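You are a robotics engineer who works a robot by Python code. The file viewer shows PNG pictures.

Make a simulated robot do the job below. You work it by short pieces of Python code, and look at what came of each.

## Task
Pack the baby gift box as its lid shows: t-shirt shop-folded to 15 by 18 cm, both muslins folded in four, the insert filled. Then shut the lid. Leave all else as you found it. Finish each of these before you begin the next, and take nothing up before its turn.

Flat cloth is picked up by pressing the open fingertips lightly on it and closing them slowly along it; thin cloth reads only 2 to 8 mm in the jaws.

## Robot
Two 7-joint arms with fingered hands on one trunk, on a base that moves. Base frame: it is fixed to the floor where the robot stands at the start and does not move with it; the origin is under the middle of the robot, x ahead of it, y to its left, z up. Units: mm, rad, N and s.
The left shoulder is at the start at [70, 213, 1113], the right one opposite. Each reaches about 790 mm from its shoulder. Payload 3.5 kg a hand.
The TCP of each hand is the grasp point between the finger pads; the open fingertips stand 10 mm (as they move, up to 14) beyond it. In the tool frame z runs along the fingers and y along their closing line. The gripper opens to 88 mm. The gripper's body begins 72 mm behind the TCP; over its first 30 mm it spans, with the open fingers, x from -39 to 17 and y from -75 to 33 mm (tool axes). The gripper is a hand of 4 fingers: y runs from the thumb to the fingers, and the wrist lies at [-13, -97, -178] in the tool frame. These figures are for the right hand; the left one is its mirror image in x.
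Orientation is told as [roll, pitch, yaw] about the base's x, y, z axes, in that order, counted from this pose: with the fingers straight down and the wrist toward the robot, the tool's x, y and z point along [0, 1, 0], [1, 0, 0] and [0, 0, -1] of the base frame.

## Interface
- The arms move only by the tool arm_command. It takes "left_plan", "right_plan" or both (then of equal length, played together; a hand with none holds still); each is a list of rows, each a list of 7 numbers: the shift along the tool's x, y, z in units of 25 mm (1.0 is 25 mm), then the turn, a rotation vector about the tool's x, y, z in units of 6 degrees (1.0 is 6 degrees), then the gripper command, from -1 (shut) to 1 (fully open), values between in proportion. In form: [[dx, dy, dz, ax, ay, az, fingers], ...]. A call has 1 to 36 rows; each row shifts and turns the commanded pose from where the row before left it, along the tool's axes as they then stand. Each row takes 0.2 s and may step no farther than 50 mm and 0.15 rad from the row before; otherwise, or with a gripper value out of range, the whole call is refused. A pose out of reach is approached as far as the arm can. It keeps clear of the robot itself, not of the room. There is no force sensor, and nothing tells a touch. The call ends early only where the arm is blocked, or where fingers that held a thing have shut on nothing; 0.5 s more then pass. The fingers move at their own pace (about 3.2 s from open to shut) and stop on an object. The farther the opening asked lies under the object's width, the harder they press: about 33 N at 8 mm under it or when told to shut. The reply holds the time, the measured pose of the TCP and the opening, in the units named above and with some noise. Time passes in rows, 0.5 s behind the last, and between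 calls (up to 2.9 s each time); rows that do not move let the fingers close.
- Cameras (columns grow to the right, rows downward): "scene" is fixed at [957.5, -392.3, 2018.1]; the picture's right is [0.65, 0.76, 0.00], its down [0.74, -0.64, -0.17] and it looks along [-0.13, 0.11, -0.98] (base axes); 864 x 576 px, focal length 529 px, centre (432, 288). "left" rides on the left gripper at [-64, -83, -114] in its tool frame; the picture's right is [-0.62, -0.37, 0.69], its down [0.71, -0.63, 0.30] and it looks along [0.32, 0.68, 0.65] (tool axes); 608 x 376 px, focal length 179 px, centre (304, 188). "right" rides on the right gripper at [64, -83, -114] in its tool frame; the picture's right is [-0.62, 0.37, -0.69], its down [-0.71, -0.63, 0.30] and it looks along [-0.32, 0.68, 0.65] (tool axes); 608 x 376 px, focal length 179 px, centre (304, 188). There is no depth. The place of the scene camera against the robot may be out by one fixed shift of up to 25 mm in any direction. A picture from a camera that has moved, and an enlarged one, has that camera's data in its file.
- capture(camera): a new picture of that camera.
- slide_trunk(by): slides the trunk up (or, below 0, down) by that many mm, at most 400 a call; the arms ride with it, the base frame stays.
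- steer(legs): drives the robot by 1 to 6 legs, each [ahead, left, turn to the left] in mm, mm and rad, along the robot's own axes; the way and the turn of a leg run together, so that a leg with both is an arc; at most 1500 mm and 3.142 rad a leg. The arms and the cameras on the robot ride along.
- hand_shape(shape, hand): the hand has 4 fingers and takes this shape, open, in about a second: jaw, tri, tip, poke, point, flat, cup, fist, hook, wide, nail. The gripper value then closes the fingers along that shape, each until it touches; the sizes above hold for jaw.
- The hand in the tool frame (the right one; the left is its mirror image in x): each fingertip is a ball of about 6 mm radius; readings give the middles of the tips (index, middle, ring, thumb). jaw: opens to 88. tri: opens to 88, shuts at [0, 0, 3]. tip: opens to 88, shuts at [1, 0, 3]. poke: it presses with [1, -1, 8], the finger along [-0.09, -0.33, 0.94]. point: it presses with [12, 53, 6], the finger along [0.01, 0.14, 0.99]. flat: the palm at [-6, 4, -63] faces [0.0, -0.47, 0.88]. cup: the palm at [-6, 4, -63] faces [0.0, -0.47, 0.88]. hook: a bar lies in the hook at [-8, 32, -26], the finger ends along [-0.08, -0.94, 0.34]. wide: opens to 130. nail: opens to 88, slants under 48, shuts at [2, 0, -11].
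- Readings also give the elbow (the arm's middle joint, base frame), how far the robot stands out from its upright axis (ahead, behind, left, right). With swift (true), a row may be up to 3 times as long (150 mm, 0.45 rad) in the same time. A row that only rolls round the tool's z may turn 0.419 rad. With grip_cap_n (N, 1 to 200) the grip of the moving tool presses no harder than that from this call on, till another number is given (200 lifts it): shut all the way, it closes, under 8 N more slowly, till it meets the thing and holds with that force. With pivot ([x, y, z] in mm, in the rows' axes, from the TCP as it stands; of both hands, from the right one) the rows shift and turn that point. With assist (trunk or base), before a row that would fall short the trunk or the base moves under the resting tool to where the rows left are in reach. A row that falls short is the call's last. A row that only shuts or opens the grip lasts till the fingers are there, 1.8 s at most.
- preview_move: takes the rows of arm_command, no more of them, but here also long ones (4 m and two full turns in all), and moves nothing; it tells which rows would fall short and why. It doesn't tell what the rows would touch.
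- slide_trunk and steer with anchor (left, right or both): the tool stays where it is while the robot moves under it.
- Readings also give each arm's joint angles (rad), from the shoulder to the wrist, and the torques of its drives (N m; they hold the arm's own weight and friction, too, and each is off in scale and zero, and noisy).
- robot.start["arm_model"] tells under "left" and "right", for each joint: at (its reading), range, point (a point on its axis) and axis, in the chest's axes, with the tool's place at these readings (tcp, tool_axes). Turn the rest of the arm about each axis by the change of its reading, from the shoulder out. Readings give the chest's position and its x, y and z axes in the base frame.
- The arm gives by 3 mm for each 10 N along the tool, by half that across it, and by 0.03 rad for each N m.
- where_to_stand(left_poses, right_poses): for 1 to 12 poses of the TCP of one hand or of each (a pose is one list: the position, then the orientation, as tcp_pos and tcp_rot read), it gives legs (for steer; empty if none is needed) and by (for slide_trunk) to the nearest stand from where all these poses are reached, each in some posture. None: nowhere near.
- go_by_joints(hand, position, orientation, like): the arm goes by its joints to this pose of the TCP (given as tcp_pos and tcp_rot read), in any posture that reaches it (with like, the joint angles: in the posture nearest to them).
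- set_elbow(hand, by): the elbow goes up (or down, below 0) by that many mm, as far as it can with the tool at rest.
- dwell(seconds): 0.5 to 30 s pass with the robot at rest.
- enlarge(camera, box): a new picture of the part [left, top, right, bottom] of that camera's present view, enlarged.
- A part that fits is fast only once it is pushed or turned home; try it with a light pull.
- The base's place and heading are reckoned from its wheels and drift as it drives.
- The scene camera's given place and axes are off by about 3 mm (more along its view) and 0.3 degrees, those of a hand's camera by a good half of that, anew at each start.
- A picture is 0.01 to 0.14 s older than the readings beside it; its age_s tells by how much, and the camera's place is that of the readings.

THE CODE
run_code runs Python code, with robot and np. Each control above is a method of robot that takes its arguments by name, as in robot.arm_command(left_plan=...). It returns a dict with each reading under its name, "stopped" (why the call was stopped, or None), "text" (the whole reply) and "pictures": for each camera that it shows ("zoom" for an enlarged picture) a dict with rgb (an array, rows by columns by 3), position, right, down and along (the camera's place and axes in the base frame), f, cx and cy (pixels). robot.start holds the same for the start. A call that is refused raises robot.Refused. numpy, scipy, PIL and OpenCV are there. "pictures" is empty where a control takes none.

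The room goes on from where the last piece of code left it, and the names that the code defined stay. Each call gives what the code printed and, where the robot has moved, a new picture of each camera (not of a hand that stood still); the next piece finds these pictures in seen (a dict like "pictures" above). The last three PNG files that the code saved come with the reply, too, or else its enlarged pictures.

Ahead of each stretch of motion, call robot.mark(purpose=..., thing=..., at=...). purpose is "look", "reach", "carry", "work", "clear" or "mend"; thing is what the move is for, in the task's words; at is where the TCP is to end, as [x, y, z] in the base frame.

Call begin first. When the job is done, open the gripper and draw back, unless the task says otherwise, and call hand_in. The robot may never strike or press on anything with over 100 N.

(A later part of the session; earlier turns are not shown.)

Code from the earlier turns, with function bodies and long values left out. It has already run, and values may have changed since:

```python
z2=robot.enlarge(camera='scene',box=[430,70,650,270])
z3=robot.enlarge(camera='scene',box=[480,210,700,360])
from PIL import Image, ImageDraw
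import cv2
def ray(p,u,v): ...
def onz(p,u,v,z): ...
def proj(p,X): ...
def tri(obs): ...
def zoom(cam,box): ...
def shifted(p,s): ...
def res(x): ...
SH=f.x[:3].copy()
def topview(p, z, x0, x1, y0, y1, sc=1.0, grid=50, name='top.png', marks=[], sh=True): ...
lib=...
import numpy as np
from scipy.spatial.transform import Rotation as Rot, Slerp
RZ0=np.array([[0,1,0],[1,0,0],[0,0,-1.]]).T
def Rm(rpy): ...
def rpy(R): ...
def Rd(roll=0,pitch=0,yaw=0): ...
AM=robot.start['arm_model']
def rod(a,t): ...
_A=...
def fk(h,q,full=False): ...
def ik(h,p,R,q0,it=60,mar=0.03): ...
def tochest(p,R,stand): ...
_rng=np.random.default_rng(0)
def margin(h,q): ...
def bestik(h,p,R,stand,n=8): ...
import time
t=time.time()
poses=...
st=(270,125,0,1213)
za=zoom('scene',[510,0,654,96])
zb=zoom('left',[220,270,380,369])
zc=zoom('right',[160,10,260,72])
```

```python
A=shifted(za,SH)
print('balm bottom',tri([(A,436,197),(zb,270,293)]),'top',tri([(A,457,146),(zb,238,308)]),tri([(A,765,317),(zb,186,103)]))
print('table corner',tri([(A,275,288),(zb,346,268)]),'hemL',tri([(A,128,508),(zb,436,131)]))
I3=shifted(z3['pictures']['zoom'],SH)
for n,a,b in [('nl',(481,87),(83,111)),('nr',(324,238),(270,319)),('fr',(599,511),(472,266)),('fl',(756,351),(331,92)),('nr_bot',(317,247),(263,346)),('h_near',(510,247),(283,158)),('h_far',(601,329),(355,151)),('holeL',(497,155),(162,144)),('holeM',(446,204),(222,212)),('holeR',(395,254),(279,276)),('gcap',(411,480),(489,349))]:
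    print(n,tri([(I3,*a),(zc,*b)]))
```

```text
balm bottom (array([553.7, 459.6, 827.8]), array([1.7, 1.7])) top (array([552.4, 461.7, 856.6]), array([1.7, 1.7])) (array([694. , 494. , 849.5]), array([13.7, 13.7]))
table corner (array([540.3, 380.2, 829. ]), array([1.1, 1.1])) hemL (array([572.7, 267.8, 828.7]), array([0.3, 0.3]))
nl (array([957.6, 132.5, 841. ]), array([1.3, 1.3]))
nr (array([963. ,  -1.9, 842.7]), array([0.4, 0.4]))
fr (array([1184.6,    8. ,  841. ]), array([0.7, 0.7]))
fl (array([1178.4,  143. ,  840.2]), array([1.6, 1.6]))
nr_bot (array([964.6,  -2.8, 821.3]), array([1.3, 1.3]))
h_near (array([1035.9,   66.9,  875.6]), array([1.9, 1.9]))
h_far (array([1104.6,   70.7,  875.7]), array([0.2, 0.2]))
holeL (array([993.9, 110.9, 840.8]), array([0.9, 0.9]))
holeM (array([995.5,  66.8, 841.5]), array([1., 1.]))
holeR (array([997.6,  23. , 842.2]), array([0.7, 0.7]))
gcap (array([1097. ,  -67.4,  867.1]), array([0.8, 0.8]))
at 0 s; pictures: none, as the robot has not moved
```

```python
lib2=r'''
from scipy.interpolate import PchipInterpolator
HS=('left','right')
CMD={};GR={'left':1.0,'right':1.0};LAST={}
def g_of(w): return float(np.clip(w/88*2-1,-1,1))
def sync(r,hands=HS):
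    for h in hands: CMD[h]=(np.array(r[h+'_tcp_pos'],float),Rm(r[h+'_tcp_rot']))
def keep(r):
    LAST.clear();LAST.update(r);return r
def show(r,hands=HS,j=True):
    print('t',r['time'],'stopped',r['stopped'],'base',r['robot x, y, heading'],'chest z',r['chest position'][2])
    for h in hands:
        p=np.array(r[h+'_tcp_pos']);R=Rm(r[h+'_tcp_rot'])
        print(' ',h,p,np.degrees(r[h+'_tcp_rot']).round(1),'w',r[h+'_gripper_width'],'err',(p-CMD[h][0]).round(1),round(float(np.degrees(Rot.from_matrix(R@CMD[h][1].T).magnitude())),1))
        if j: print('     q',np.array(r[h+'_joint angles']),'tq',np.array(r[h+'_joint torques']),'elb',r[h+'_elbow'])
def spline(keys,v=32,w=0.12,ease=True,n=None,start=None):
    """keys: {hand:[(p,R,g or None),...]} of equal length -> {hand:[(p,R,g)]}"""
    K=len(next(iter(keys.values())));D={}
    for h,ks in keys.items():
        p0,R0,g0=(start[h] if start else (CMD[h][0],CMD[h][1],GR[h]))
        P=[np.array(p0,float)];RR=[R0];G=[g0]
        for k in ks:
            P.append(np.array(k[0],float) if k[0] is not None else P[-1]);RR.append(k[1] if k[1] is not None else RR[-1]);G.append(k[2] if len(k)>2 and k[2] is not None else G[-1])
        D[h]=(np.array(P),Rot.from_matrix(np.array(RR)),np.array(G))
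    c=np.full(K,1e-3)
    for P,RR,G in D.values():
        c=np.maximum(c,np.linalg.norm(np.diff(P,axis=0),axis=1)/v);c=np.maximum(c,(RR[1:]*RR[:-1].inv()).magnitude()/w)
    s=np.concatenate([[0],np.cumsum(c)])
    N=n or int(np.ceil(s[-1]+(1.5 if ease and s[-1]>1.5 else 0)))
    while True:
        sp=np.ones(N)
        if ease and N>=5: sp[0]=0.45;sp[1]=0.85;sp[-1]=0.35;sp[-2]=0.75
        t=np.cumsum(sp)/sp.sum()*s[-1];t[-1]=s[-1]
        out={};ok=True
        for h,(P,RR,G) in D.items():
            Pi=PchipInterpolator(s,P)(t);Ri=Slerp(s,RR)(t);Gi=np.interp(t,s,G)
            out[h]=[(Pi[i],Ri[i].as_matrix(),float(Gi[i])) for i in range(N)]
            st=np.linalg.norm(np.diff(np.vstack([P[:1],Pi]),axis=0),axis=1).max()
            RA=Rot.concatenate([RR[0],Ri]);an=(RA[1:]*RA[:-1].inv()).magnitude().max()
            if st>49 or an>0.147: ok=False
        if ok: return out
        N+=1
def torows(h,seq,start=None):
    p,R=start or CMD[h];rows=[]
    for p1,R1,g in seq:
        d=R.T@(p1-p)/25;a=np.degrees(Rot.from_matrix(R.T@R1).as_rotvec())/6
        rows.append([float(x) for x in (*d,*a,np.clip(g,-1,1))]);p,R=p1,R1
    return rows
def preview(seqs):
    N=len(next(iter(seqs.values())))
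    idx=list(range(N)) if N<=36 else sorted(set(np.linspace(0,N-1,36).round().astype(int)))
    r=robot.preview_move(**{h+'_plan':torows(h,[s[i] for i in idx]) for h,s in seqs.items()});print('preview',N,'rows:',r['text']);return r
def play(seqs,**kw):
    N=len(next(iter(seqs.values())))
    for a in range(0,N,36):
        r=robot.arm_command(**{h+'_plan':torows(h,s[a:a+36]) for h,s in seqs.items()},**kw);keep(r)
        for h,s in seqs.items():
            e=s[a:a+36][-1];CMD[h]=(e[0].copy(),e[1].copy());GR[h]=e[2]
        if r['stopped']:
            print('STOPPED',r['text'][:700]);show(r);sync(r,list(seqs));raise RuntimeError('stopped')
    return r
def go(v=32,w=0.12,ease=True,n=None,kw={},**keys):
    return play(spline(keys,v,w,ease,n),**kw)
def cat(*ss):
    return {h:sum([s[h] for s in ss],[]) for h in ss[0]}
def ends(s): return {h:x[-1] for h,x in s.items()}
def mark(purpose,thing,at): robot.mark(purpose=purpose,thing=thing,at=[float(x) for x in at])
def pic(cam): return robot.capture(camera=cam)['pictures'][cam]
'''
open('lib2.py','w').write(lib2);exec(lib2)
mark('reach','t-shirt',[812,183,1243])
r=robot.slide_trunk(by=100)
r=keep(robot.steer(legs=[[250,150,0]]));sync(r);show(r);print(r['text'][-400:])
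```

```text
t 4.5 stopped None base [246.9, 151.2, -0.001] chest z 1213.2
  left [ 809.3  182.2 1242.9] [-0.2 -0.1 -0.5] w 87.6 err [0. 0. 0.] 0.0
     q [ 2.66 -0.01  0.74  1.41  0.79 -0.56 -0.11] tq [10.88  1.98  1.99 -4.89 -0.06  0.52 -0.22] elb [472.9, 339.8, 1464.9]
  right [ 651.7 -275.3 1402.9] [-0.2 -0.1 -0.4] w 87.8 err [0. 0. 0.] 0.0
     q [ 2.96  0.17 -1.06  1.04 -1.46 -0.94  0.5 ] tq [ 6.17 -5.6  -0.35 -4.29  0.33  0.36 -0.02] elb [380.0, -137.0, 1493.0]
169, -1.061, 1.045, -1.461, -0.944, 0.501]
right_joint torques: [6.17, -5.6, -0.35, -4.29, 0.33, 0.36, -0.02]
right_elbow: [380.0, -137.0, 1493.0]
trunk travel left (down, up): [-777.0, 63.0]
robot x, y, heading: [246.9, 151.2, -0.001]
stands out: [620.0, 260.0, 280.0, 520.0]
chest position: [250.6, 149.6, 1213.2]
chest axes: [[1.0, -0.0037, -0.0027], [0.0037, 1.0, 0.0008], [0.0027, -0.0008, 1.0]]
at 4 s; pictures: scene, right, left
```

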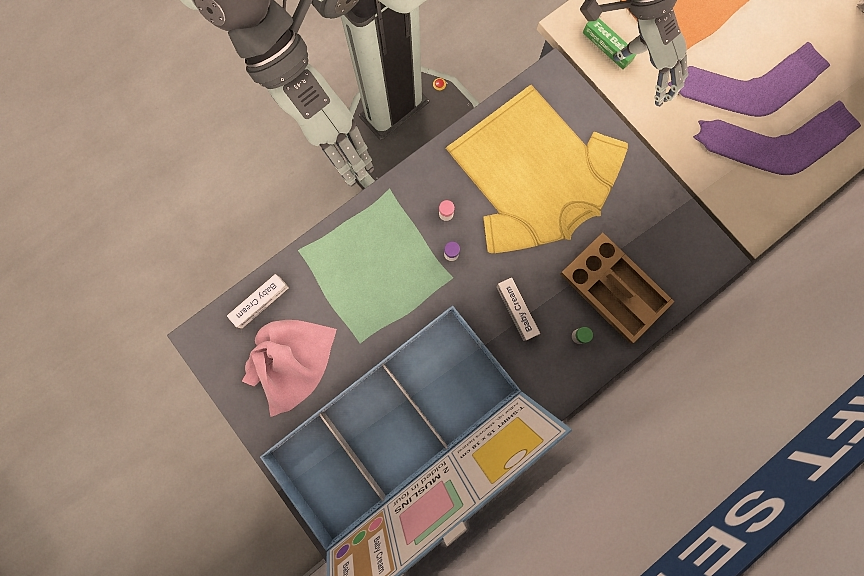

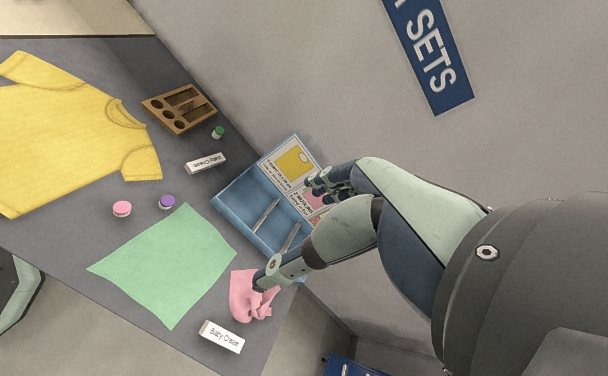

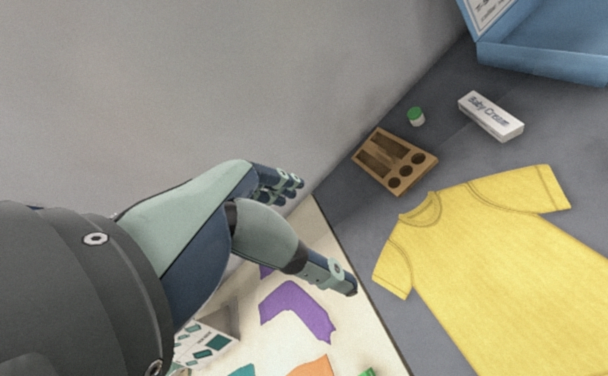

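```python
G46=g_of(46)
s=spline(dict(left=[([860,235,1020],Rd(0,0,-2),G46),([872,228,880],Rd(0,0,-3),G46)],right=[([820,-30,1050],Rd(0,0,-2),G46),([861,13,880],Rd(0,0,-3),G46)]),v=40)
pv=preview(s)
```

```text
preview 18 rows: every row is in reach
left fingertips at the last pose, as now bent (base frame): [[920.0, 221.0, 879.0], [921.0, 235.0, 878.0], [922.0, 249.0, 881.0], [821.0, 231.0, 879.0]]
right fingertips at the last pose, as now bent (base frame): [[909.0, 16.0, 878.0], [909.0, 2.0, 877.0], [909.0, -12.0, 880.0], [810.0, 17.0, 879.0]]
at 4 s; pictures: scene
```

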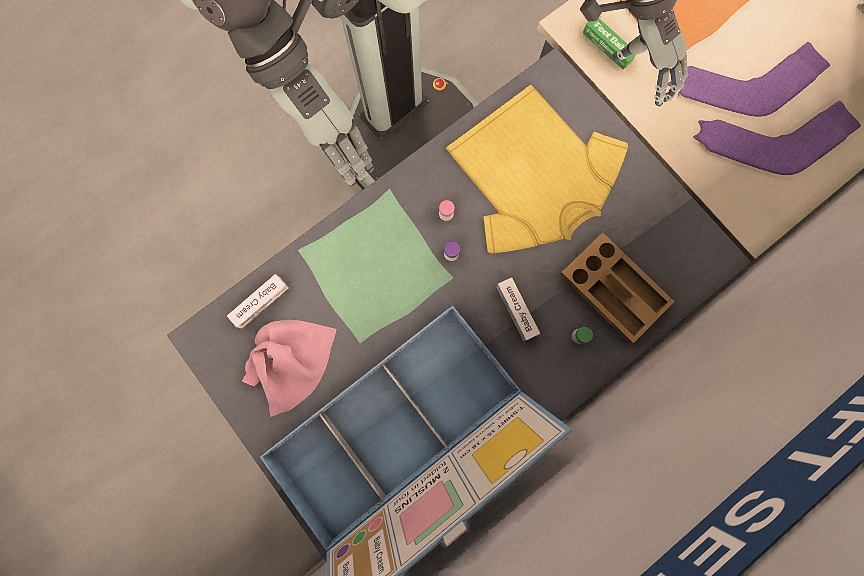

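```python
mark('reach','t-shirt',[872,228,880])
r=play(s);show(r);print(r['left_fingertips'],r['right_fingertips'])
```

```text
t 9.6 stopped None base [246.8, 151.2, -0.001] chest z 1213.5
  left [871.1 228.8 880.5] [-0.3 -0.1 -3.2] w 45.6 err [-0.9  0.8  0.5] 0.4
     q [ 1.87  0.01  0.5   1.35  0.43  0.15 -0.16] tq [15.41  0.41  2.64 -3.1  -0.15  0.5  -0.23] elb [606.8, 350.8, 1277.0]
  right [859.9  14.3 879.7] [ 0.1 -0.1 -3.2] w 46.8 err [-1.1  1.3 -0.3] 0.3
     q [ 1.99 -0.19  0.04  1.49  0.12  0.14  0.23] tq [15.27  1.14 -0.2  -3.42  0.28  0.47  0.05] elb [593.1, -7.0, 1303.9]
[[-5.0, 29.0, 3.3], [9.3, 28.9, 2.4], [23.0, 29.4, 0.2], [0.1, -30.2, 2.2]] [[5.2, 29.1, 4.2], [-8.6, 28.2, 2.8], [-23.8, 30.4, -0.1], [-0.2, -29.8, 1.9]]
at 10 s; pictures: scene, right, left
```

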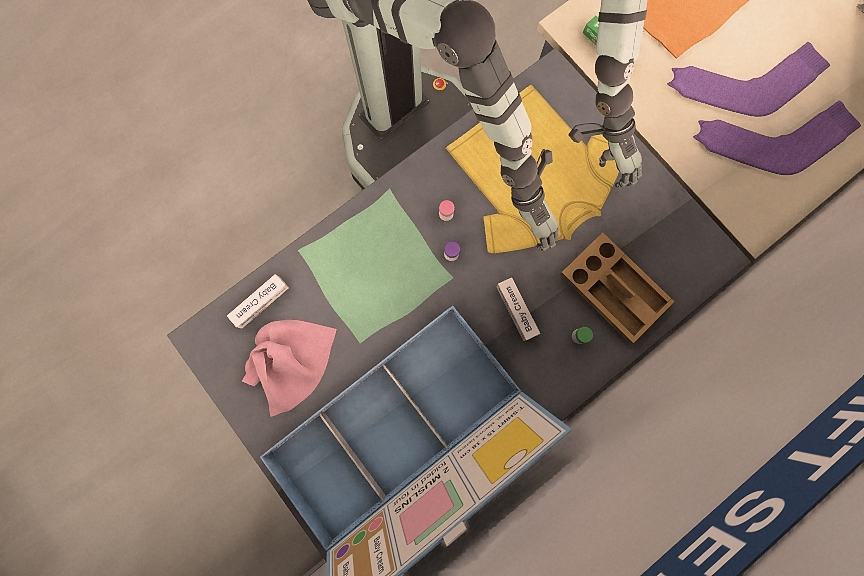

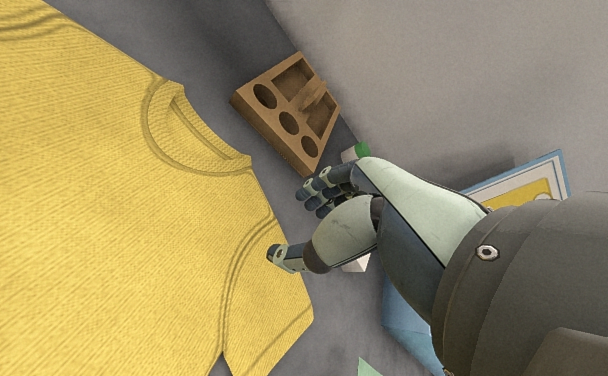

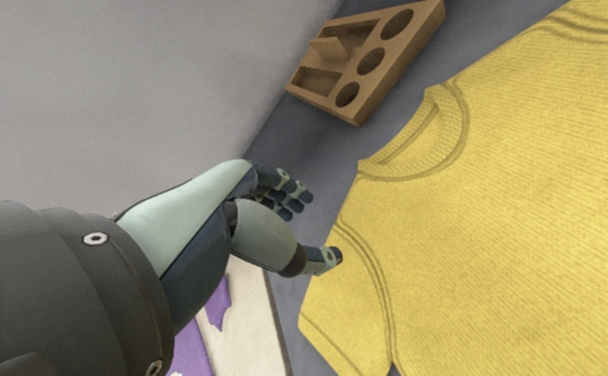

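```python
Lp,Rp=seen['left'],seen['right']
def tv3(ps,z,x0,x1,y0,y1,sc,name,grid=50,marks=[]):
    ims=[]
    for p,sh in ps:
        topview(p,z,x0,x1,y0,y1,sc,grid,name='/tmp/t.png',sh=sh,marks=marks);ims.append(np.array(Image.open('/tmp/t.png')))
    Image.fromarray(np.vstack(ims) if (y1-y0)>(x1-x0)*1.3 else np.hstack(ims)).save(name)
tv3([(Lp,False),(Rp,False),(z2['pictures']['zoom'],True)],825,780,1000,-120,380,2,'cmp.png')
print(tri([(Lp,359,161),(Rp,183,86)]),tri([(Lp,425,89),(Rp,251,156)]),tri([(Lp,358,126),(Rp,229,101)]),tri([(Lp,446,15),(Rp,306,178)]))
```

```text
(array([927.5, 166.5, 820.9]), array([1.8, 1.8])) (array([920.9,  73.2, 825.6]), array([2., 2.])) (array([961.8, 134. , 823.5]), array([0.2, 0.2])) (array([965. ,  -3.4, 826.2]), array([2.3, 2.3]))
at 10 s; pictures: t.png, cmp.png
```

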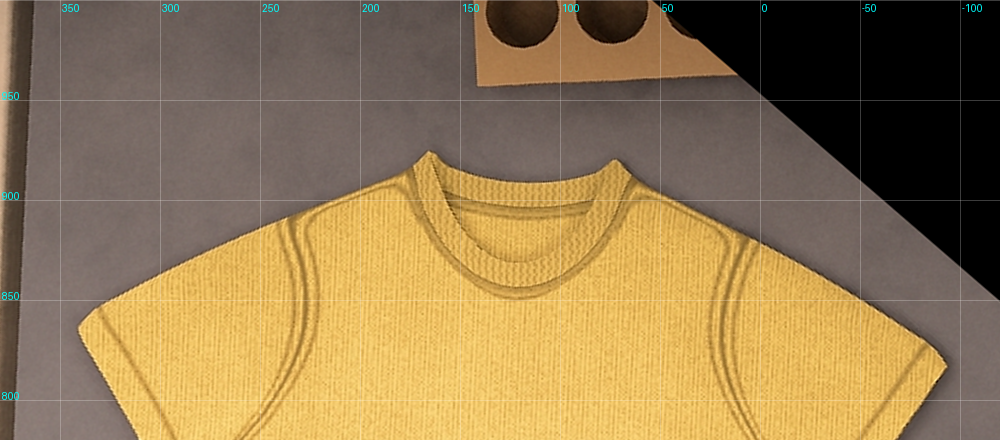

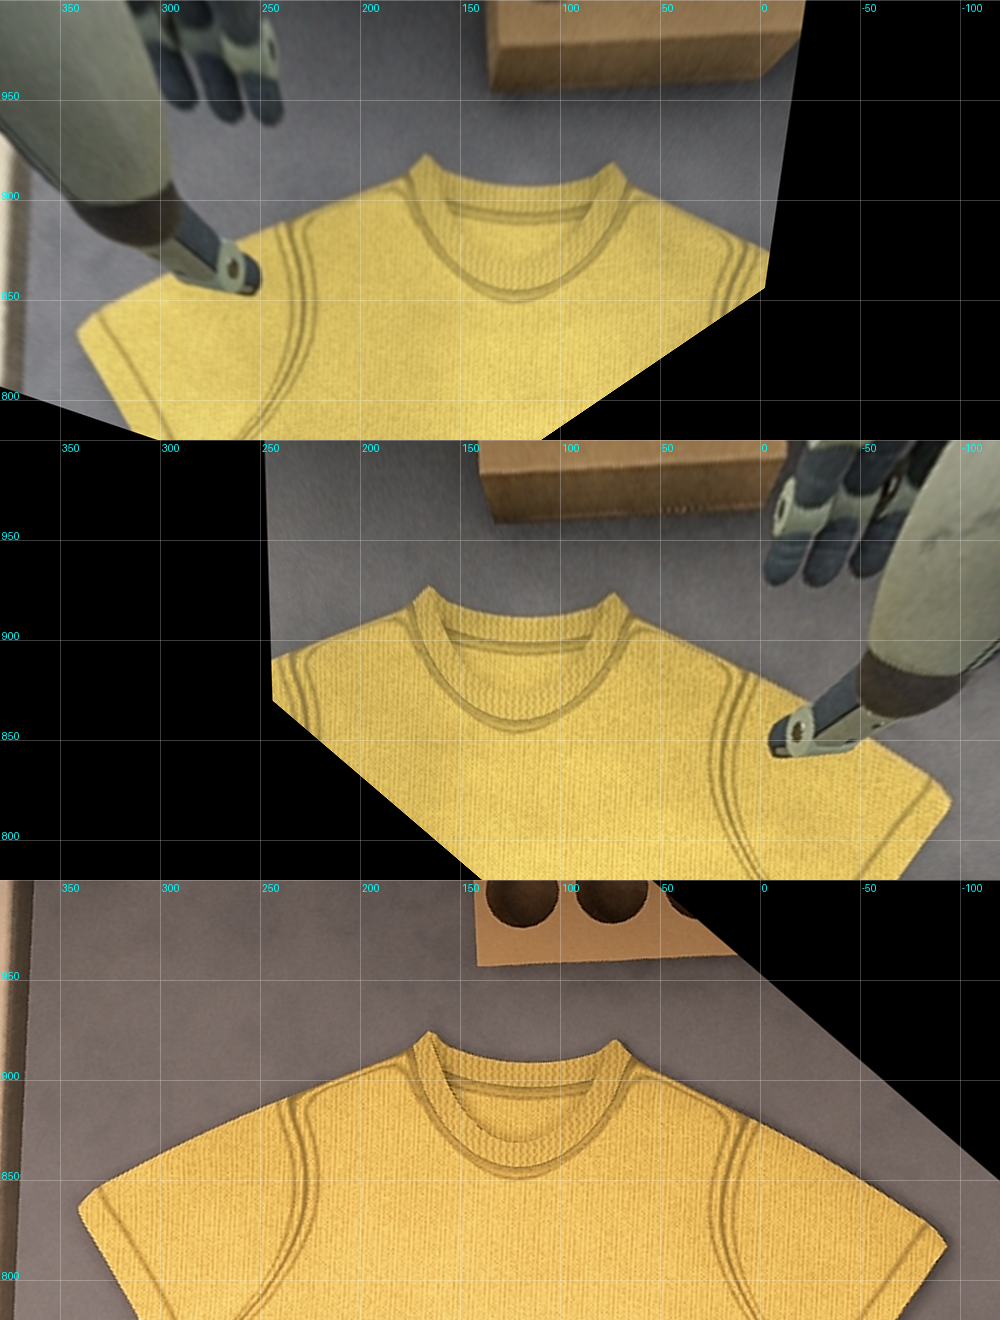

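```python
def tv3(ps,z,x0,x1,y0,y1,sc,name,grid=50,marks=[]):
    ims=[]
    for p,sh in ps:
        topview(p,z,x0,x1,y0,y1,sc,grid,name='/tmp/t.bmp',sh=sh,marks=marks);ims.append(np.array(Image.open('/tmp/t.bmp')))
    Image.fromarray(np.vstack(ims) if (y1-y0)>(x1-x0)*1.3 else np.hstack(ims)).save(name)
mark('reach','t-shirt',[870,228,828])
r=go(v=14,left=[([870,228,832],None)],right=[([862,13,832],None)]);show(r);print(r['left_fingertips'],r['right_fingertips'])
r=go(v=14,left=[([870,228,828],None)],right=[([862,13,828],None)]);show(r);print(r['left_fingertips'],r['right_fingertips'])
```

```text
t 11.0 stopped None base [246.8, 151.2, -0.001] chest z 1213.5
  left [869.2 229.2 832.5] [-0.2  0.  -3.2] w 45.6 err [-0.8  1.2  0.5] 0.3
     q [ 1.74 -0.02  0.46  1.26  0.39  0.19 -0.17] tq [15.66 -0.42  2.38 -2.86 -0.24  0.53 -0.26] elb [613.1, 344.1, 1238.9]
  right [860.9  13.7 832.8] [ 0.  -0.1 -3.2] w 46.8 err [-1.1  0.7  0.8] 0.2
     q [ 1.84 -0.19  0.03  1.38  0.13  0.18  0.23] tq [13.88  0.51 -0.07 -3.03  0.32  0.34  0.05] elb [603.9, -8.1, 1263.3]
[[-5.0, 29.0, 3.3], [9.3, 28.9, 2.4], [23.0, 29.4, 0.2], [0.1, -30.2, 2.2]] [[5.2, 29.1, 4.2], [-8.6, 28.2, 2.8], [-23.8, 30.4, -0.1], [-0.2, -29.8, 1.9]]
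t 11.6 stopped None base [246.8, 151.2, -0.001] chest z 1213.7
  left [868.9 229.1 830.8] [-0.3 -0.1 -3.1] w 45.6 err [-1.1  1.1  2.8] 0.3
     q [ 1.74 -0.02  0.46  1.24  0.39  0.19 -0.17] tq [12.94 -0.92  1.97 -2.63 -0.13  0.11 -0.33] elb [613.0, 344.0, 1236.0]
  right [860.9  14.  832.2] [ 0.  -0.1 -3.2] w 46.3 err [-1.1  1.   4.2] 0.2
     q [ 1.83 -0.19  0.03  1.37  0.13  0.17  0.23] tq [11.31  1.34 -0.06 -2.15  0.04 -0.07 -0.07] elb [603.9, -8.0, 1260.9]
[[-5.0, 29.0, 3.3], [9.3, 28.9, 2.4], [23.0, 29.4, 0.2], [0.1, -30.2, 2.2]] [[5.2, 29.1, 4.2], [-8.6, 28.2, 2.8], [-23.8, 30.4, -0.1], [-0.2, -29.8, 1.9]]
at 12 s; pictures: scene, right, left
```

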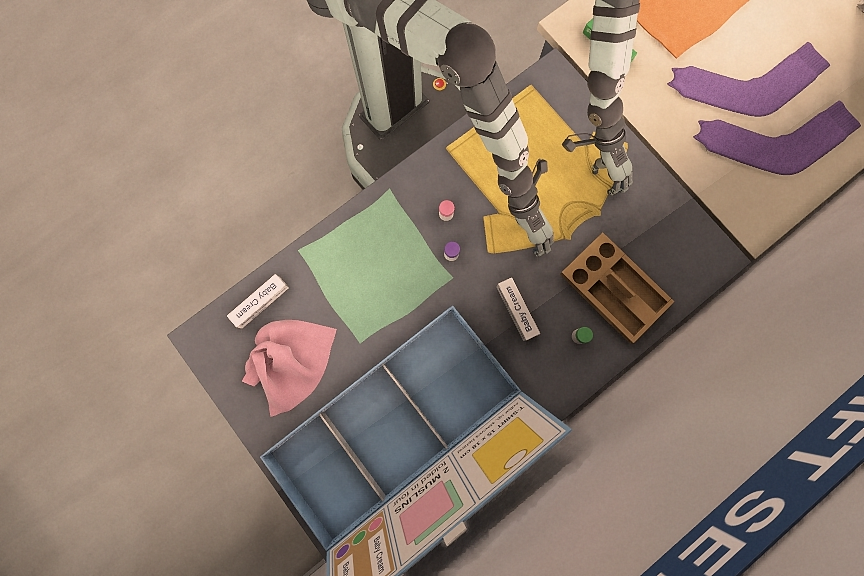

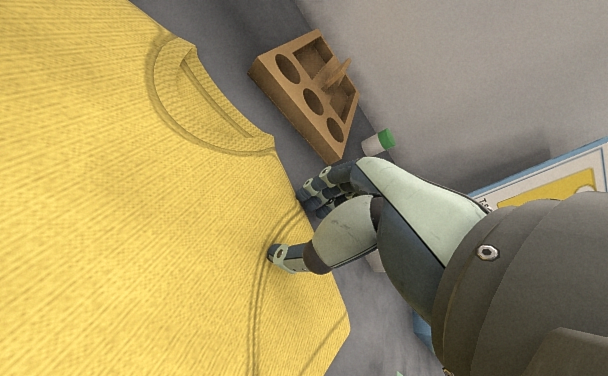

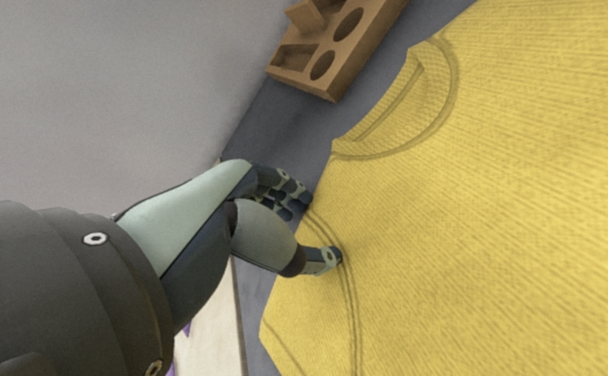

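```python
def close(hands,step=6,dz=0,shift=None,**kw):
    w0=max((GR[h]+1)*44 for h in hands);n=int(np.ceil(w0/step))
    s={h:[(CMD[h][0]+(np.array([0,0,dz])+(np.array(shift[h]) if shift else 0))*(i+1)/n,CMD[h][1],GR[h]+(-1-GR[h])*(i+1)/n) for i in range(n)] for h in hands}
    for h in hands: s[h].append(s[h][-1])
    return play(s,**kw)
mark('work','t-shirt',[870,228,828])
r=close(HS);show(r);print(r['left_fingertips'],r['right_fingertips'])
a=zoom('left',[230,140,400,300]);b=zoom('right',[210,140,380,300])
```

```text
t 15.5 stopped None base [246.8, 151.2, -0.001] chest z 1213.5
  left [868.9 228.6 830. ] [-0.3 -0.2 -3.2] w 5.9 err [-1.1  0.6  2. ] 0.5
     q [ 1.73 -0.02  0.46  1.24  0.38  0.19 -0.17] tq [13.41 -0.47  1.9  -2.88 -0.03  0.16 -0.29] elb [613.3, 344.0, 1234.9]
  right [861.8  13.  831.7] [ 0.  -0.4 -3.2] w 5.5 err [-0.2  0.   3.7] 0.5
     q [ 1.83 -0.19  0.03  1.37  0.13  0.18  0.23] tq [11.86  0.72  0.57 -1.95 -0.3  -0.21  0.  ] elb [604.1, -8.1, 1260.0]
[[-4.8, 9.7, 3.0], [8.1, 7.9, 3.0], [22.8, 3.9, 0.2], [-2.6, -1.7, -0.9]] [[4.3, 8.8, 2.2], [-7.3, 9.5, 3.7], [-22.5, 4.4, 0.5], [2.0, -1.6, 0.1]]
at 16 s; pictures: scene, right, left, 030_zoom.png, 031_zoom.png
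```

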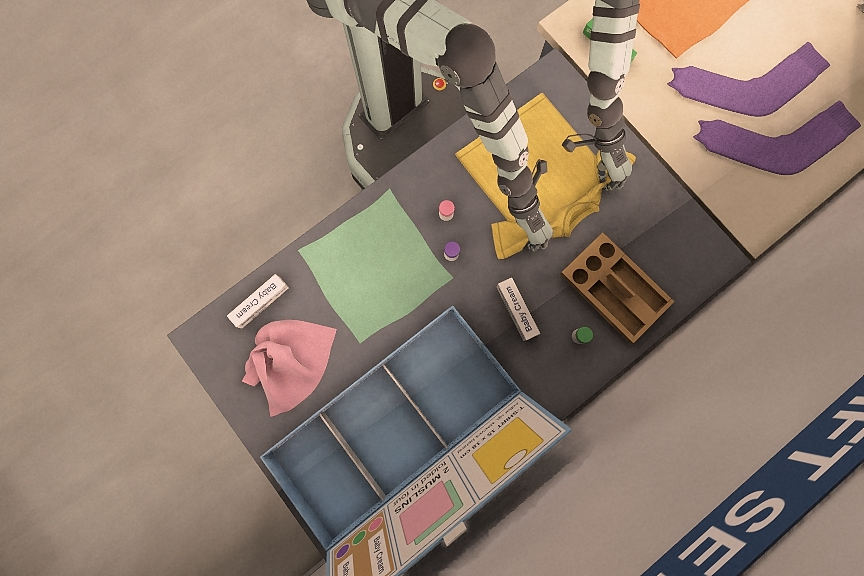

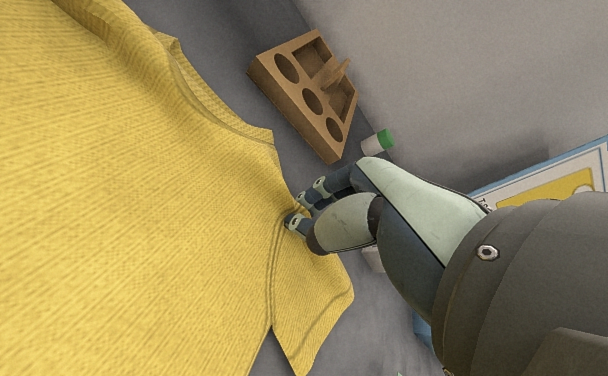

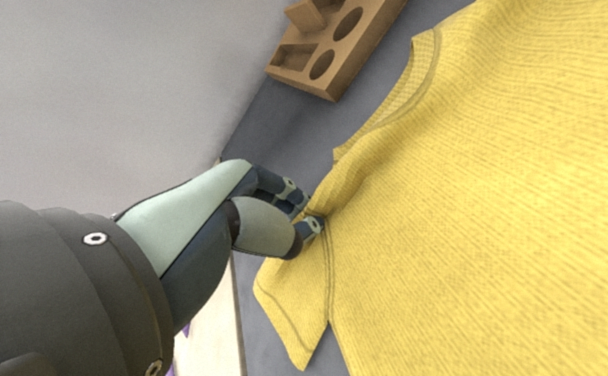

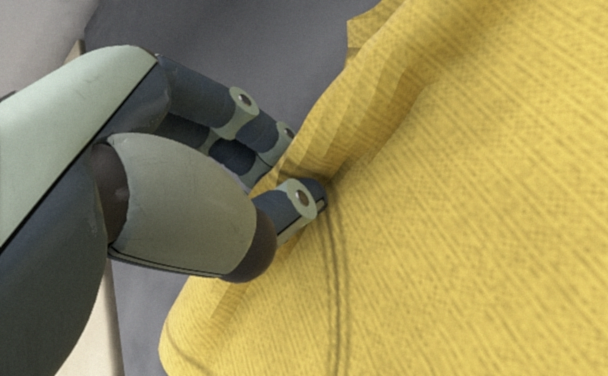

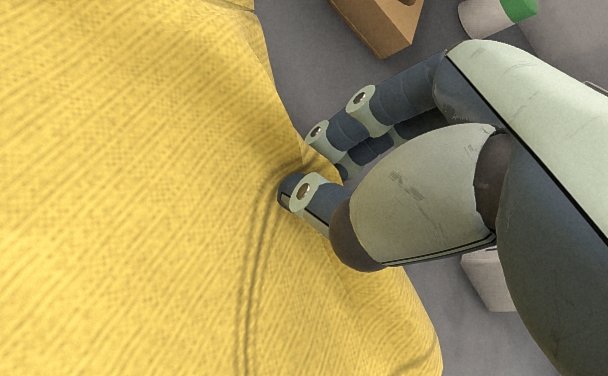

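```python
s=spline(dict(left=[([868,232,900],None),([880,260,1080],Rd(0,0,-2)),([905,268,1185],Rd(0,0,-2))],right=[([860,17,900],None),([872,45,1080],Rd(0,0,-2)),([897,53,1185],Rd(0,0,-2))]),v=24)
preview(s)
mark('work','t-shirt',[905,268,1185])
r=play(s);show(r)
```

```text
preview 17 rows: every row is in reach
left fingertips at the last pose, as now bent (base frame): [[914.0, 264.0, 1183.0], [912.0, 277.0, 1183.0], [909.0, 292.0, 1186.0], [902.0, 267.0, 1187.0]]
right fingertips at the last pose, as now bent (base frame): [[905.0, 58.0, 1182.0], [905.0, 47.0, 1182.0], [899.0, 31.0, 1184.0], [894.0, 56.0, 1185.0]]
t 19.5 stopped None base [246.8, 151.2, -0.001] chest z 1213.1
  left [ 904.7  269.7 1186. ] [-0.1  0.1 -2. ] w 4.0 err [-0.3  1.7  1. ] 0.2
     q [ 2.41  0.06  0.52  1.17  0.59 -0.54 -0.3 ] tq [14.4   0.63  2.07 -5.16 -0.31  0.48 -0.21] elb [533.0, 365.9, 1417.0]
  right [ 895.9   54.3 1185.6] [-0.1  0.2 -2.3] w 3.4 err [-1.1  1.3  0.6] 0.4
     q [ 2.51 -0.19  0.13  1.24  0.11 -0.62  0.18] tq [12.98  3.13 -0.59 -6.12  0.2   0.36  0.01] elb [510.0, -3.1, 1430.1]
at 20 s; pictures: scene, right, left
```

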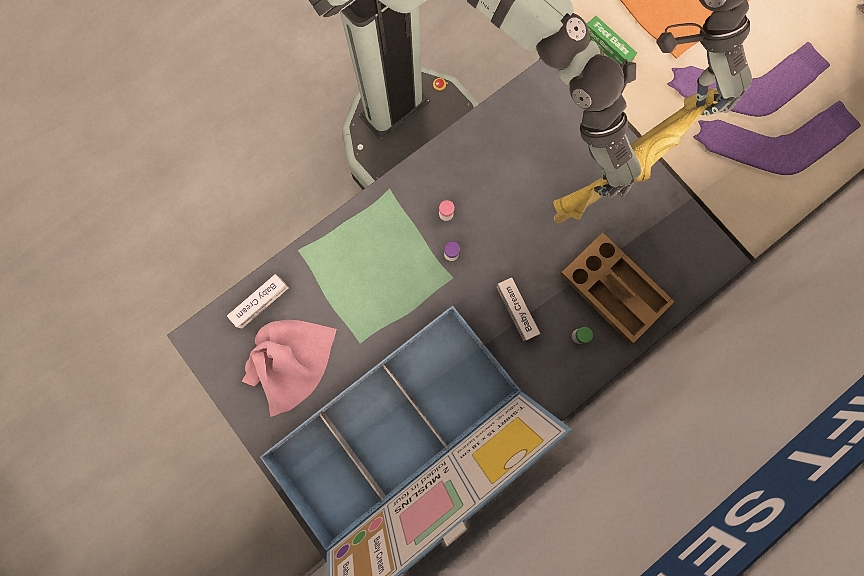

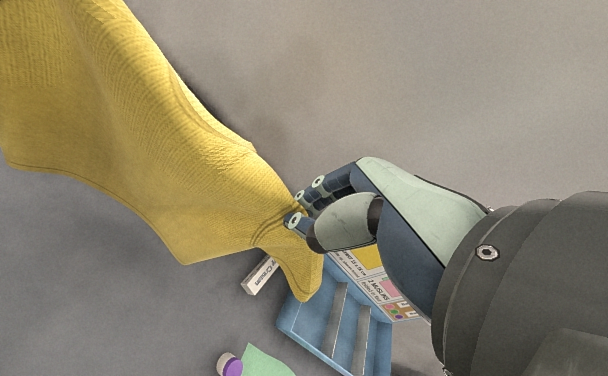

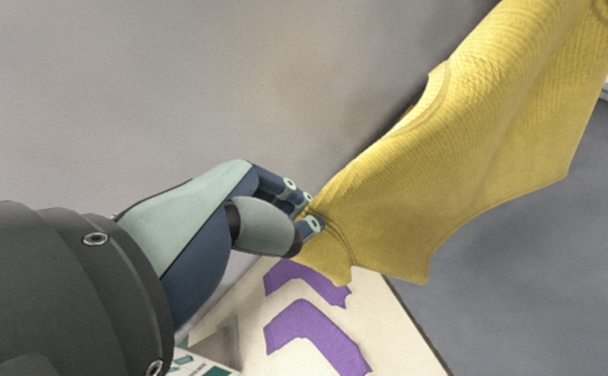

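```python
Lp,Rp=seen['left'],seen['right']
print(tri([(Lp,426,285),(Rp,5,163)]),tri([(Lp,567,178),(Rp,183,265)]),tri([(Lp,490,208),(Rp,95,185)]))
a=zoom('scene',[520,60,760,240])
```

```text
(array([850.5, 287.4, 935.1]), array([2.6, 2.6])) (array([860.7,  51.7, 896.7]), array([3.3, 3.3])) (array([ 850.2,  174.3, 1109.8]), array([1.1, 1.1]))
at 23 s; pictures: 036_zoom.png
```

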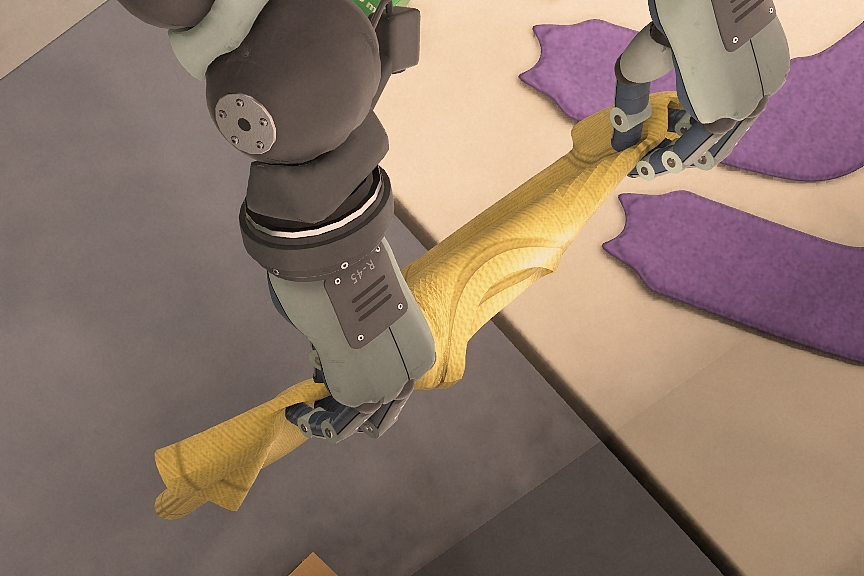

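```python
Lp=pic('left');Rp=pic('right')
Image.fromarray(np.vstack([cv2.resize(Lp['rgb'],None,fx=2,fy=2,interpolation=cv2.INTER_CUBIC),cv2.resize(Rp['rgb'],None,fx=2,fy=2,interpolation=cv2.INTER_CUBIC)])).save('lr.png')
```

```text
at 26 s; pictures: lr.png
```

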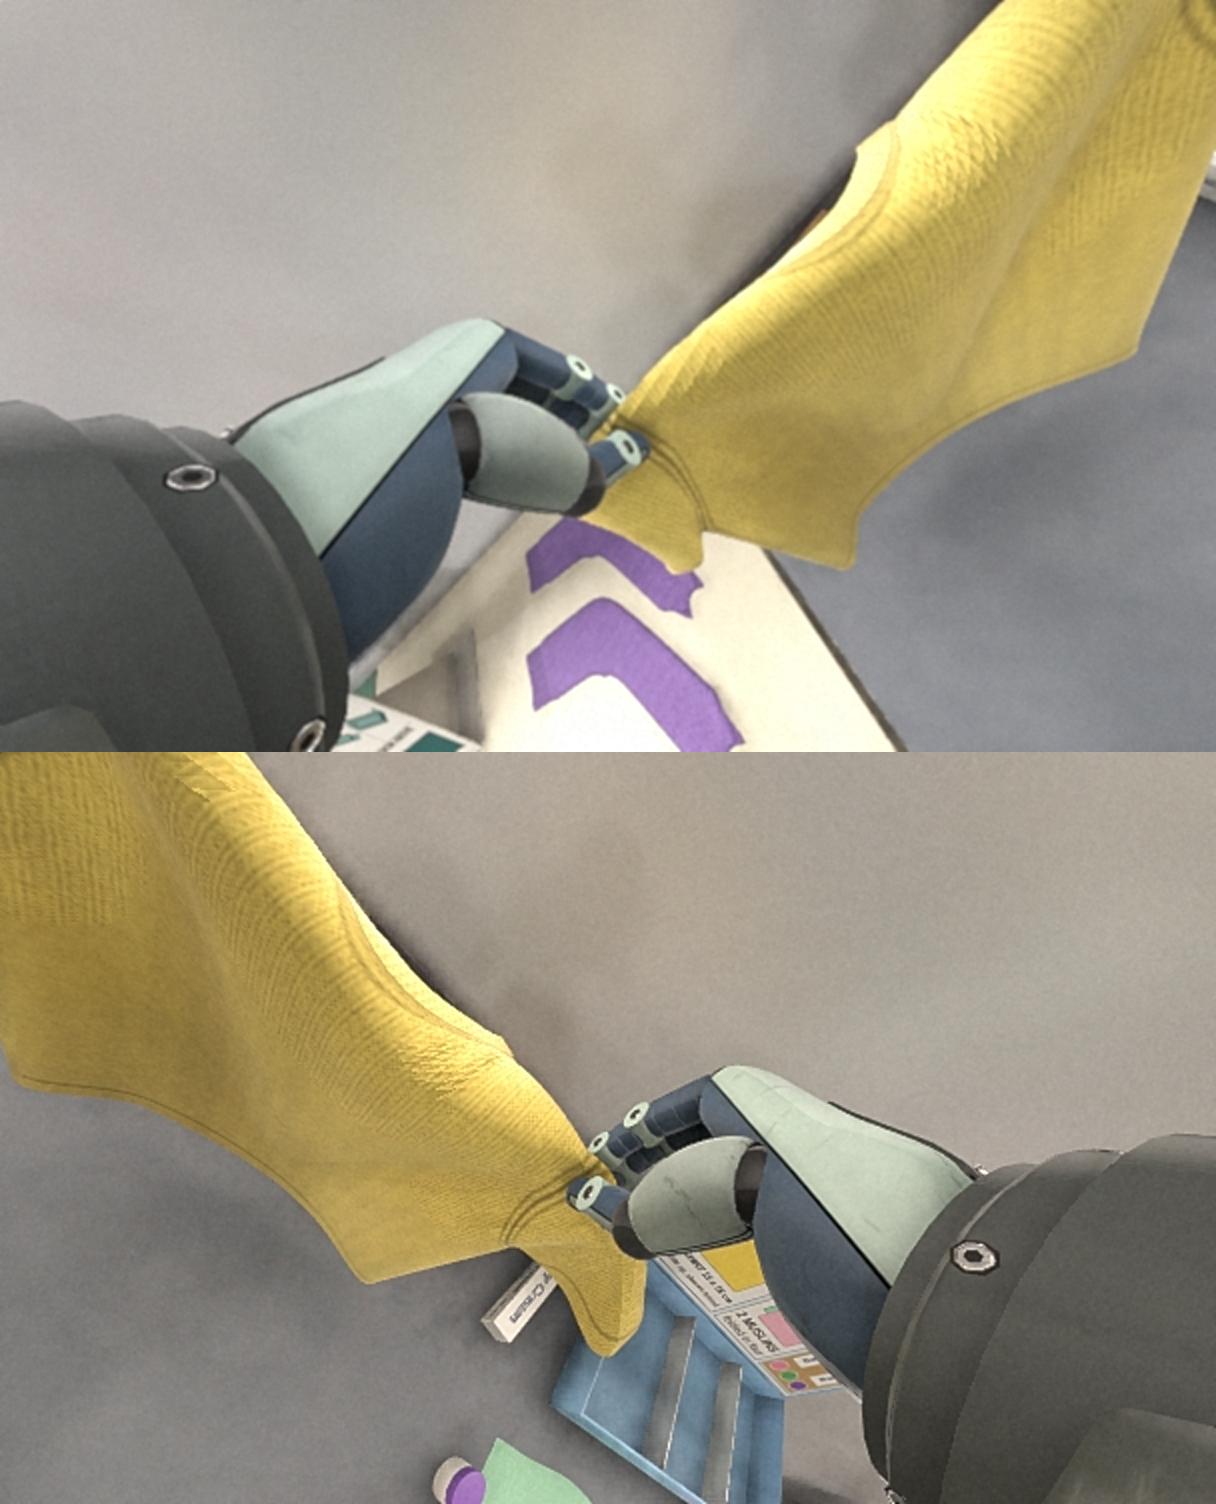

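```python
st=(250,150,0,1213)
for x,z in[(975,1160),(600,860),(590,850)]:
  for pit in (0,-15,-25):
    print(x,z,pit,[round(bestik('left',[x,268,z],Rd(0,pit,yw),st,10)[0],2) for yw in (0,-15,-30)])
def lay(h,y,dx,yw):
    K=[(975,1160,-20,0),(950,1125,-20,0),(860,1085,-20,0),(780,1040,-20,.2),(720,990,-18,.4),(660,930,-16,.7),(618,885,-15,1),(597,858,-15,1)]
    return [([x+dx,y,z],Rd(0,p,-2+yw*k)) for x,z,p,k in K]
s1=spline(dict(left=lay('left',268,4,-12)[:1],right=lay('right',53,-4,12)[:1]),v=20)
s2=spline(dict(left=lay('left',268,4,-12)[1:],right=lay('right',53,-4,12)[1:]),v=26,start=ends(s1))
pv=preview(cat(s1,s2))
```

```text
975 1160 0 [np.float64(0.26), np.float64(0.34), np.float64(-0.02)]
975 1160 -15 [np.float64(0.55), np.float64(0.64), np.float64(0.62)]
975 1160 -25 [np.float64(0.62), np.float64(0.79), np.float64(0.73)]
600 860 0 [np.float64(0.14), np.float64(0.13), np.float64(0.14)]
600 860 -15 [np.float64(0.12), np.float64(0.09), np.float64(0.12)]
600 860 -25 [np.float64(-0.38), np.float64(0.13), np.float64(0.17)]
590 850 0 [np.float64(0.1), np.float64(0.12), np.float64(0.15)]
590 850 -15 [np.float64(0.13), np.float64(0.11), np.float64(0.13)]
590 850 -25 [np.float64(0.11), np.float64(0.15), np.float64(0.19)]
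preview 27 rows: right hand would fall short: row 24, 25, 26, 27 (row 24: the arm would meet the robot's body; short by 25.0 mm and 0.035 rad; another posture of the arm reaches the last pose; with assist the robot looks for a place from which the rows are in reach)
left fingertips at the last pose, as now bent (base frame): [[609.0, 261.0, 857.0], [609.0, 275.0, 857.0], [608.0, 291.0, 859.0], [598.0, 267.0, 858.0]]
right fingertips at the last pose, as now bent (base frame): [[601.0, 62.0, 857.0], [603.0, 49.0, 857.0], [598.0, 32.0, 858.0], [590.0, 57.0, 858.0]]
at 26 s; pictures: scene
```

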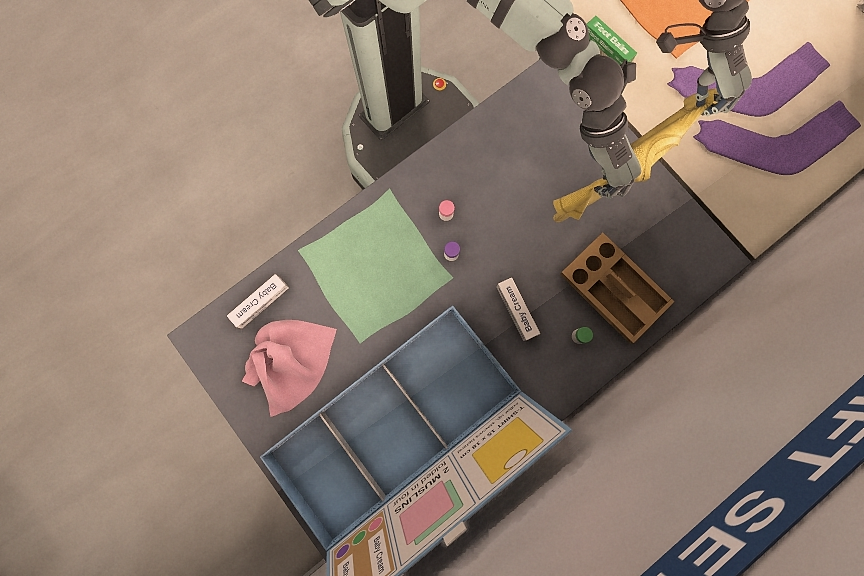

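```python
poses=[('left',[975,268,1160],Rd(0,-25,0)),('left',[975,268,1160],Rd(0,-35,0)),('left',[595,268,850],Rd(0,-20,0)),('left',[910,285,830],Rd(0,0,-45)),('left',[910,285,830],Rd(0,0,-70)),('right',[690,345,830],Rd(0,0,90)),('right',[690,345,830],Rd(0,0,60)),('left',[915,220,830],Rd(0,0,-20)),('left',[915,220,830],Rd(0,-15,-20)),('left',[570,220,850],Rd(0,-20,-20))]
for st in [(250,150,0,1213),(200,150,0,1213),(200,150,0,1160),(170,150,0,1213),(170,150,0,1160),(170,150,0,1113)]:
    print(st,np.array([bestik(h,p,R,st,10)[0] for h,p,R in poses]))
for pit,yw in[(0,0),(-15,25),(0,20),(-20,35)]:
    def lay(y,dx,yw):
        K=[(975,1160,-20,0),(950,1125,-20,0),(860,1085,-20,0.1),(780,1040,-20,.3),(720,990,(-20+pit)/2,.6),(660,930,pit,.9),(618,885,pit,1),(597,858,pit,1)]
        return [([x+dx,y,z],Rd(0,p,-2+yw*k)) for x,z,p,k in K]
    s1=spline(dict(left=lay(268,4,-yw)[:1],right=lay(53,-4,yw)[:1]),v=20)
    s2=spline(dict(left=lay(268,4,-yw)[1:],right=lay(53,-4,yw)[1:]),v=26,start=ends(s1))
    print(pit,yw);pv=preview(cat(s1,s2))
```

```text
(250, 150, 0, 1213) [ 0.64  0.78  0.14  0.65 -0.16  0.19  0.25  0.57  0.77  0.14]
(200, 150, 0, 1213) [ 0.46  0.75  0.25 -0.27 -0.62  0.04  0.17 -0.14  0.54  0.23]
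(200, 150, 0, 1160) [ 0.48  0.5   0.1  -0.12 -0.47  0.11  0.25  0.27  0.65  0.07]
(170, 150, 0, 1213) [ 0.29  0.51  0.33 -0.56 -0.91 -0.25  0.03 -0.41 -0.14  0.31]
(170, 150, 0, 1160) [-0.01  0.56  0.19 -0.41 -0.75 -0.03  0.18 -0.27  0.35  0.16]
(170, 150, 0, 1113) [-0.13  0.33  0.08 -0.32 -0.69  0.06  0.2  -0.17  0.54  0.04]
0 0
preview 27 rows: every row is in reach
left fingertips at the last pose, as now bent (base frame): [[610.0, 264.0, 854.0], [607.0, 277.0, 855.0], [603.0, 292.0, 858.0], [598.0, 267.0, 858.0]]
right fingertips at the last pose, as now bent (base frame): [[601.0, 60.0, 855.0], [601.0, 47.0, 855.0], [593.0, 31.0, 858.0], [590.0, 57.0, 859.0]]
-15 25
preview 27 rows: every row is in reach
left fingertips at the last pose, as now bent (base frame): [[607.0, 260.0, 857.0], [611.0, 273.0, 857.0], [612.0, 289.0, 859.0], [598.0, 268.0, 858.0]]
right fingertips at the last pose, as now bent (base frame): [[599.0, 64.0, 857.0], [604.0, 52.0, 857.0], [603.0, 34.0, 858.0], [589.0, 56.0, 858.0]]
0 20
preview 27 rows: every row is in reach
left fingertips at the last pose, as now bent (base frame): [[608.0, 261.0, 854.0], [610.0, 274.0, 855.0], [611.0, 290.0, 858.0], [598.0, 268.0, 858.0]]
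right fingertips at the last pose, as now bent (base frame): [[599.0, 63.0, 854.0], [603.0, 50.0, 854.0], [601.0, 33.0, 857.0], [589.0, 56.0, 858.0]]
-20 35
preview 27 rows: every row is in reach
left fingertips at the last pose, as now bent (base frame): [[606.0, 259.0, 858.0], [611.0, 271.0, 858.0], [616.0, 287.0, 859.0], [598.0, 269.0, 858.0]]
right fingertips at the last pose, as now bent (base frame): [[597.0, 65.0, 858.0], [604.0, 54.0, 858.0], [606.0, 36.0, 858.0], [589.0, 56.0, 858.0]]
at 26 s; pictures: scene
```

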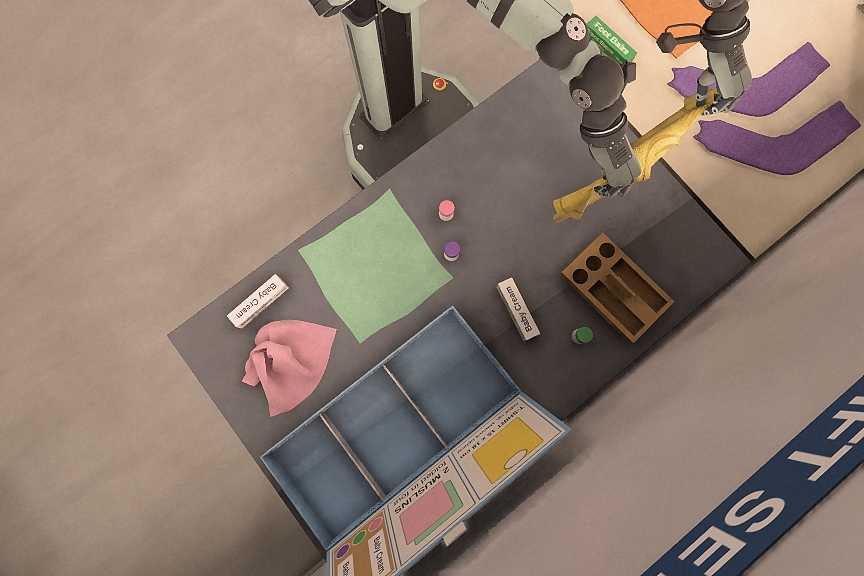

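```python
def lay(y,dx,yw,K): return [([x+dx,y,z],Rd(0,p,-2+yw*k)) for x,z,p,k in K]
K=[(975,1160,-20,0),(950,1125,-20,0),(860,1085,-20,0),(780,1040,-20,.1),(720,990,-18,.3)]
s1=spline(dict(left=lay(268,4,-20,K)[:1],right=lay(53,-4,20,K)[:1]),v=20)
s2=spline(dict(left=lay(268,4,-20,K)[1:],right=lay(53,-4,20,K)[1:]),v=26,start=ends(s1))
mark('work','t-shirt',[724,268,990])
r=play(cat(s1,s2));show(r)
```

```text
t 30.7 stopped None base [246.8, 151.2, -0.001] chest z 1213.0
  left [723.2 269.2 990.7] [ -0.1 -18.   -7.8] w 3.9 err [-0.8  1.2  0.7] 0.2
     q [2.33 0.19 0.49 2.36 0.56 0.89 0.1 ] tq [ 9.78 -0.95  2.52 -1.71  0.13  0.75 -0.21] elb [547.0, 404.8, 1397.0]
  right [715.1  54.9 990.6] [  0.  -17.9   3.8] w 1.0 err [-0.9  1.9  0.6] 0.2
     q [ 2.41 -0.17  0.49  2.35  0.67  0.8   0.58] tq [10.16  3.14  0.62 -1.42  0.6   0.46  0.04] elb [528.9, -0.0, 1410.2]
at 31 s; pictures: scene, right, left
```

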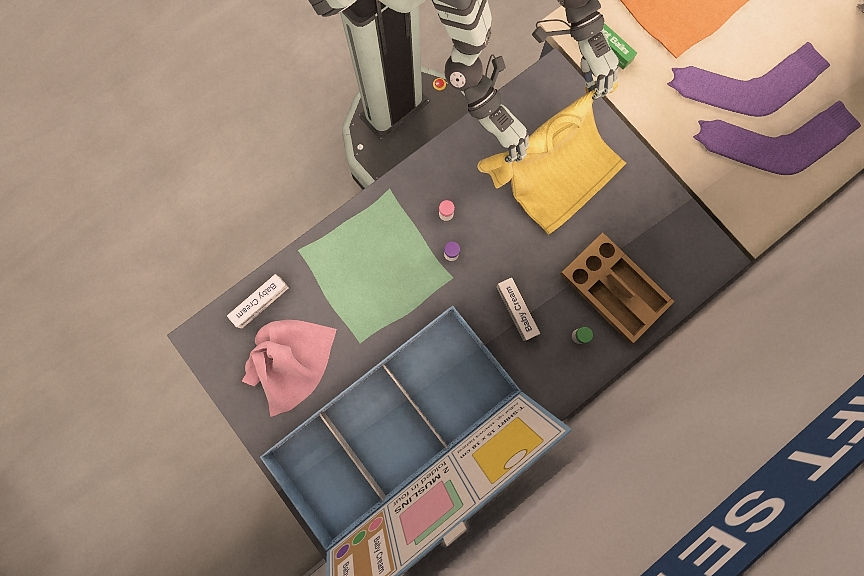

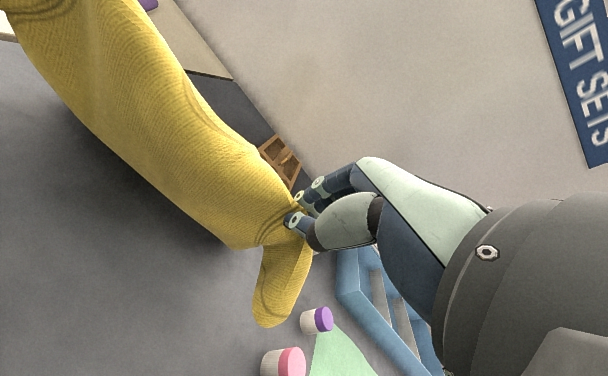

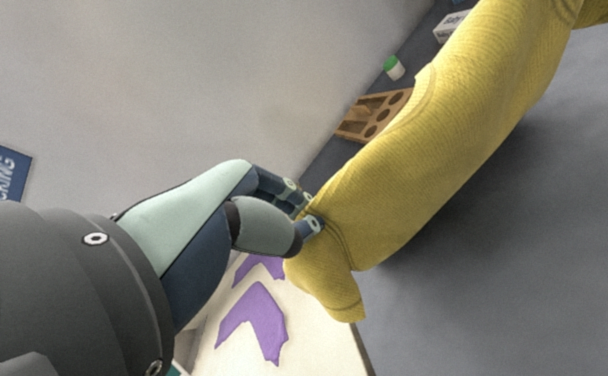

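```python
a=zoom('scene',[460,60,670,250]);topview(a,825,520,1000,-120,420,2);
```

```text
at 31 s; pictures: top.png
```

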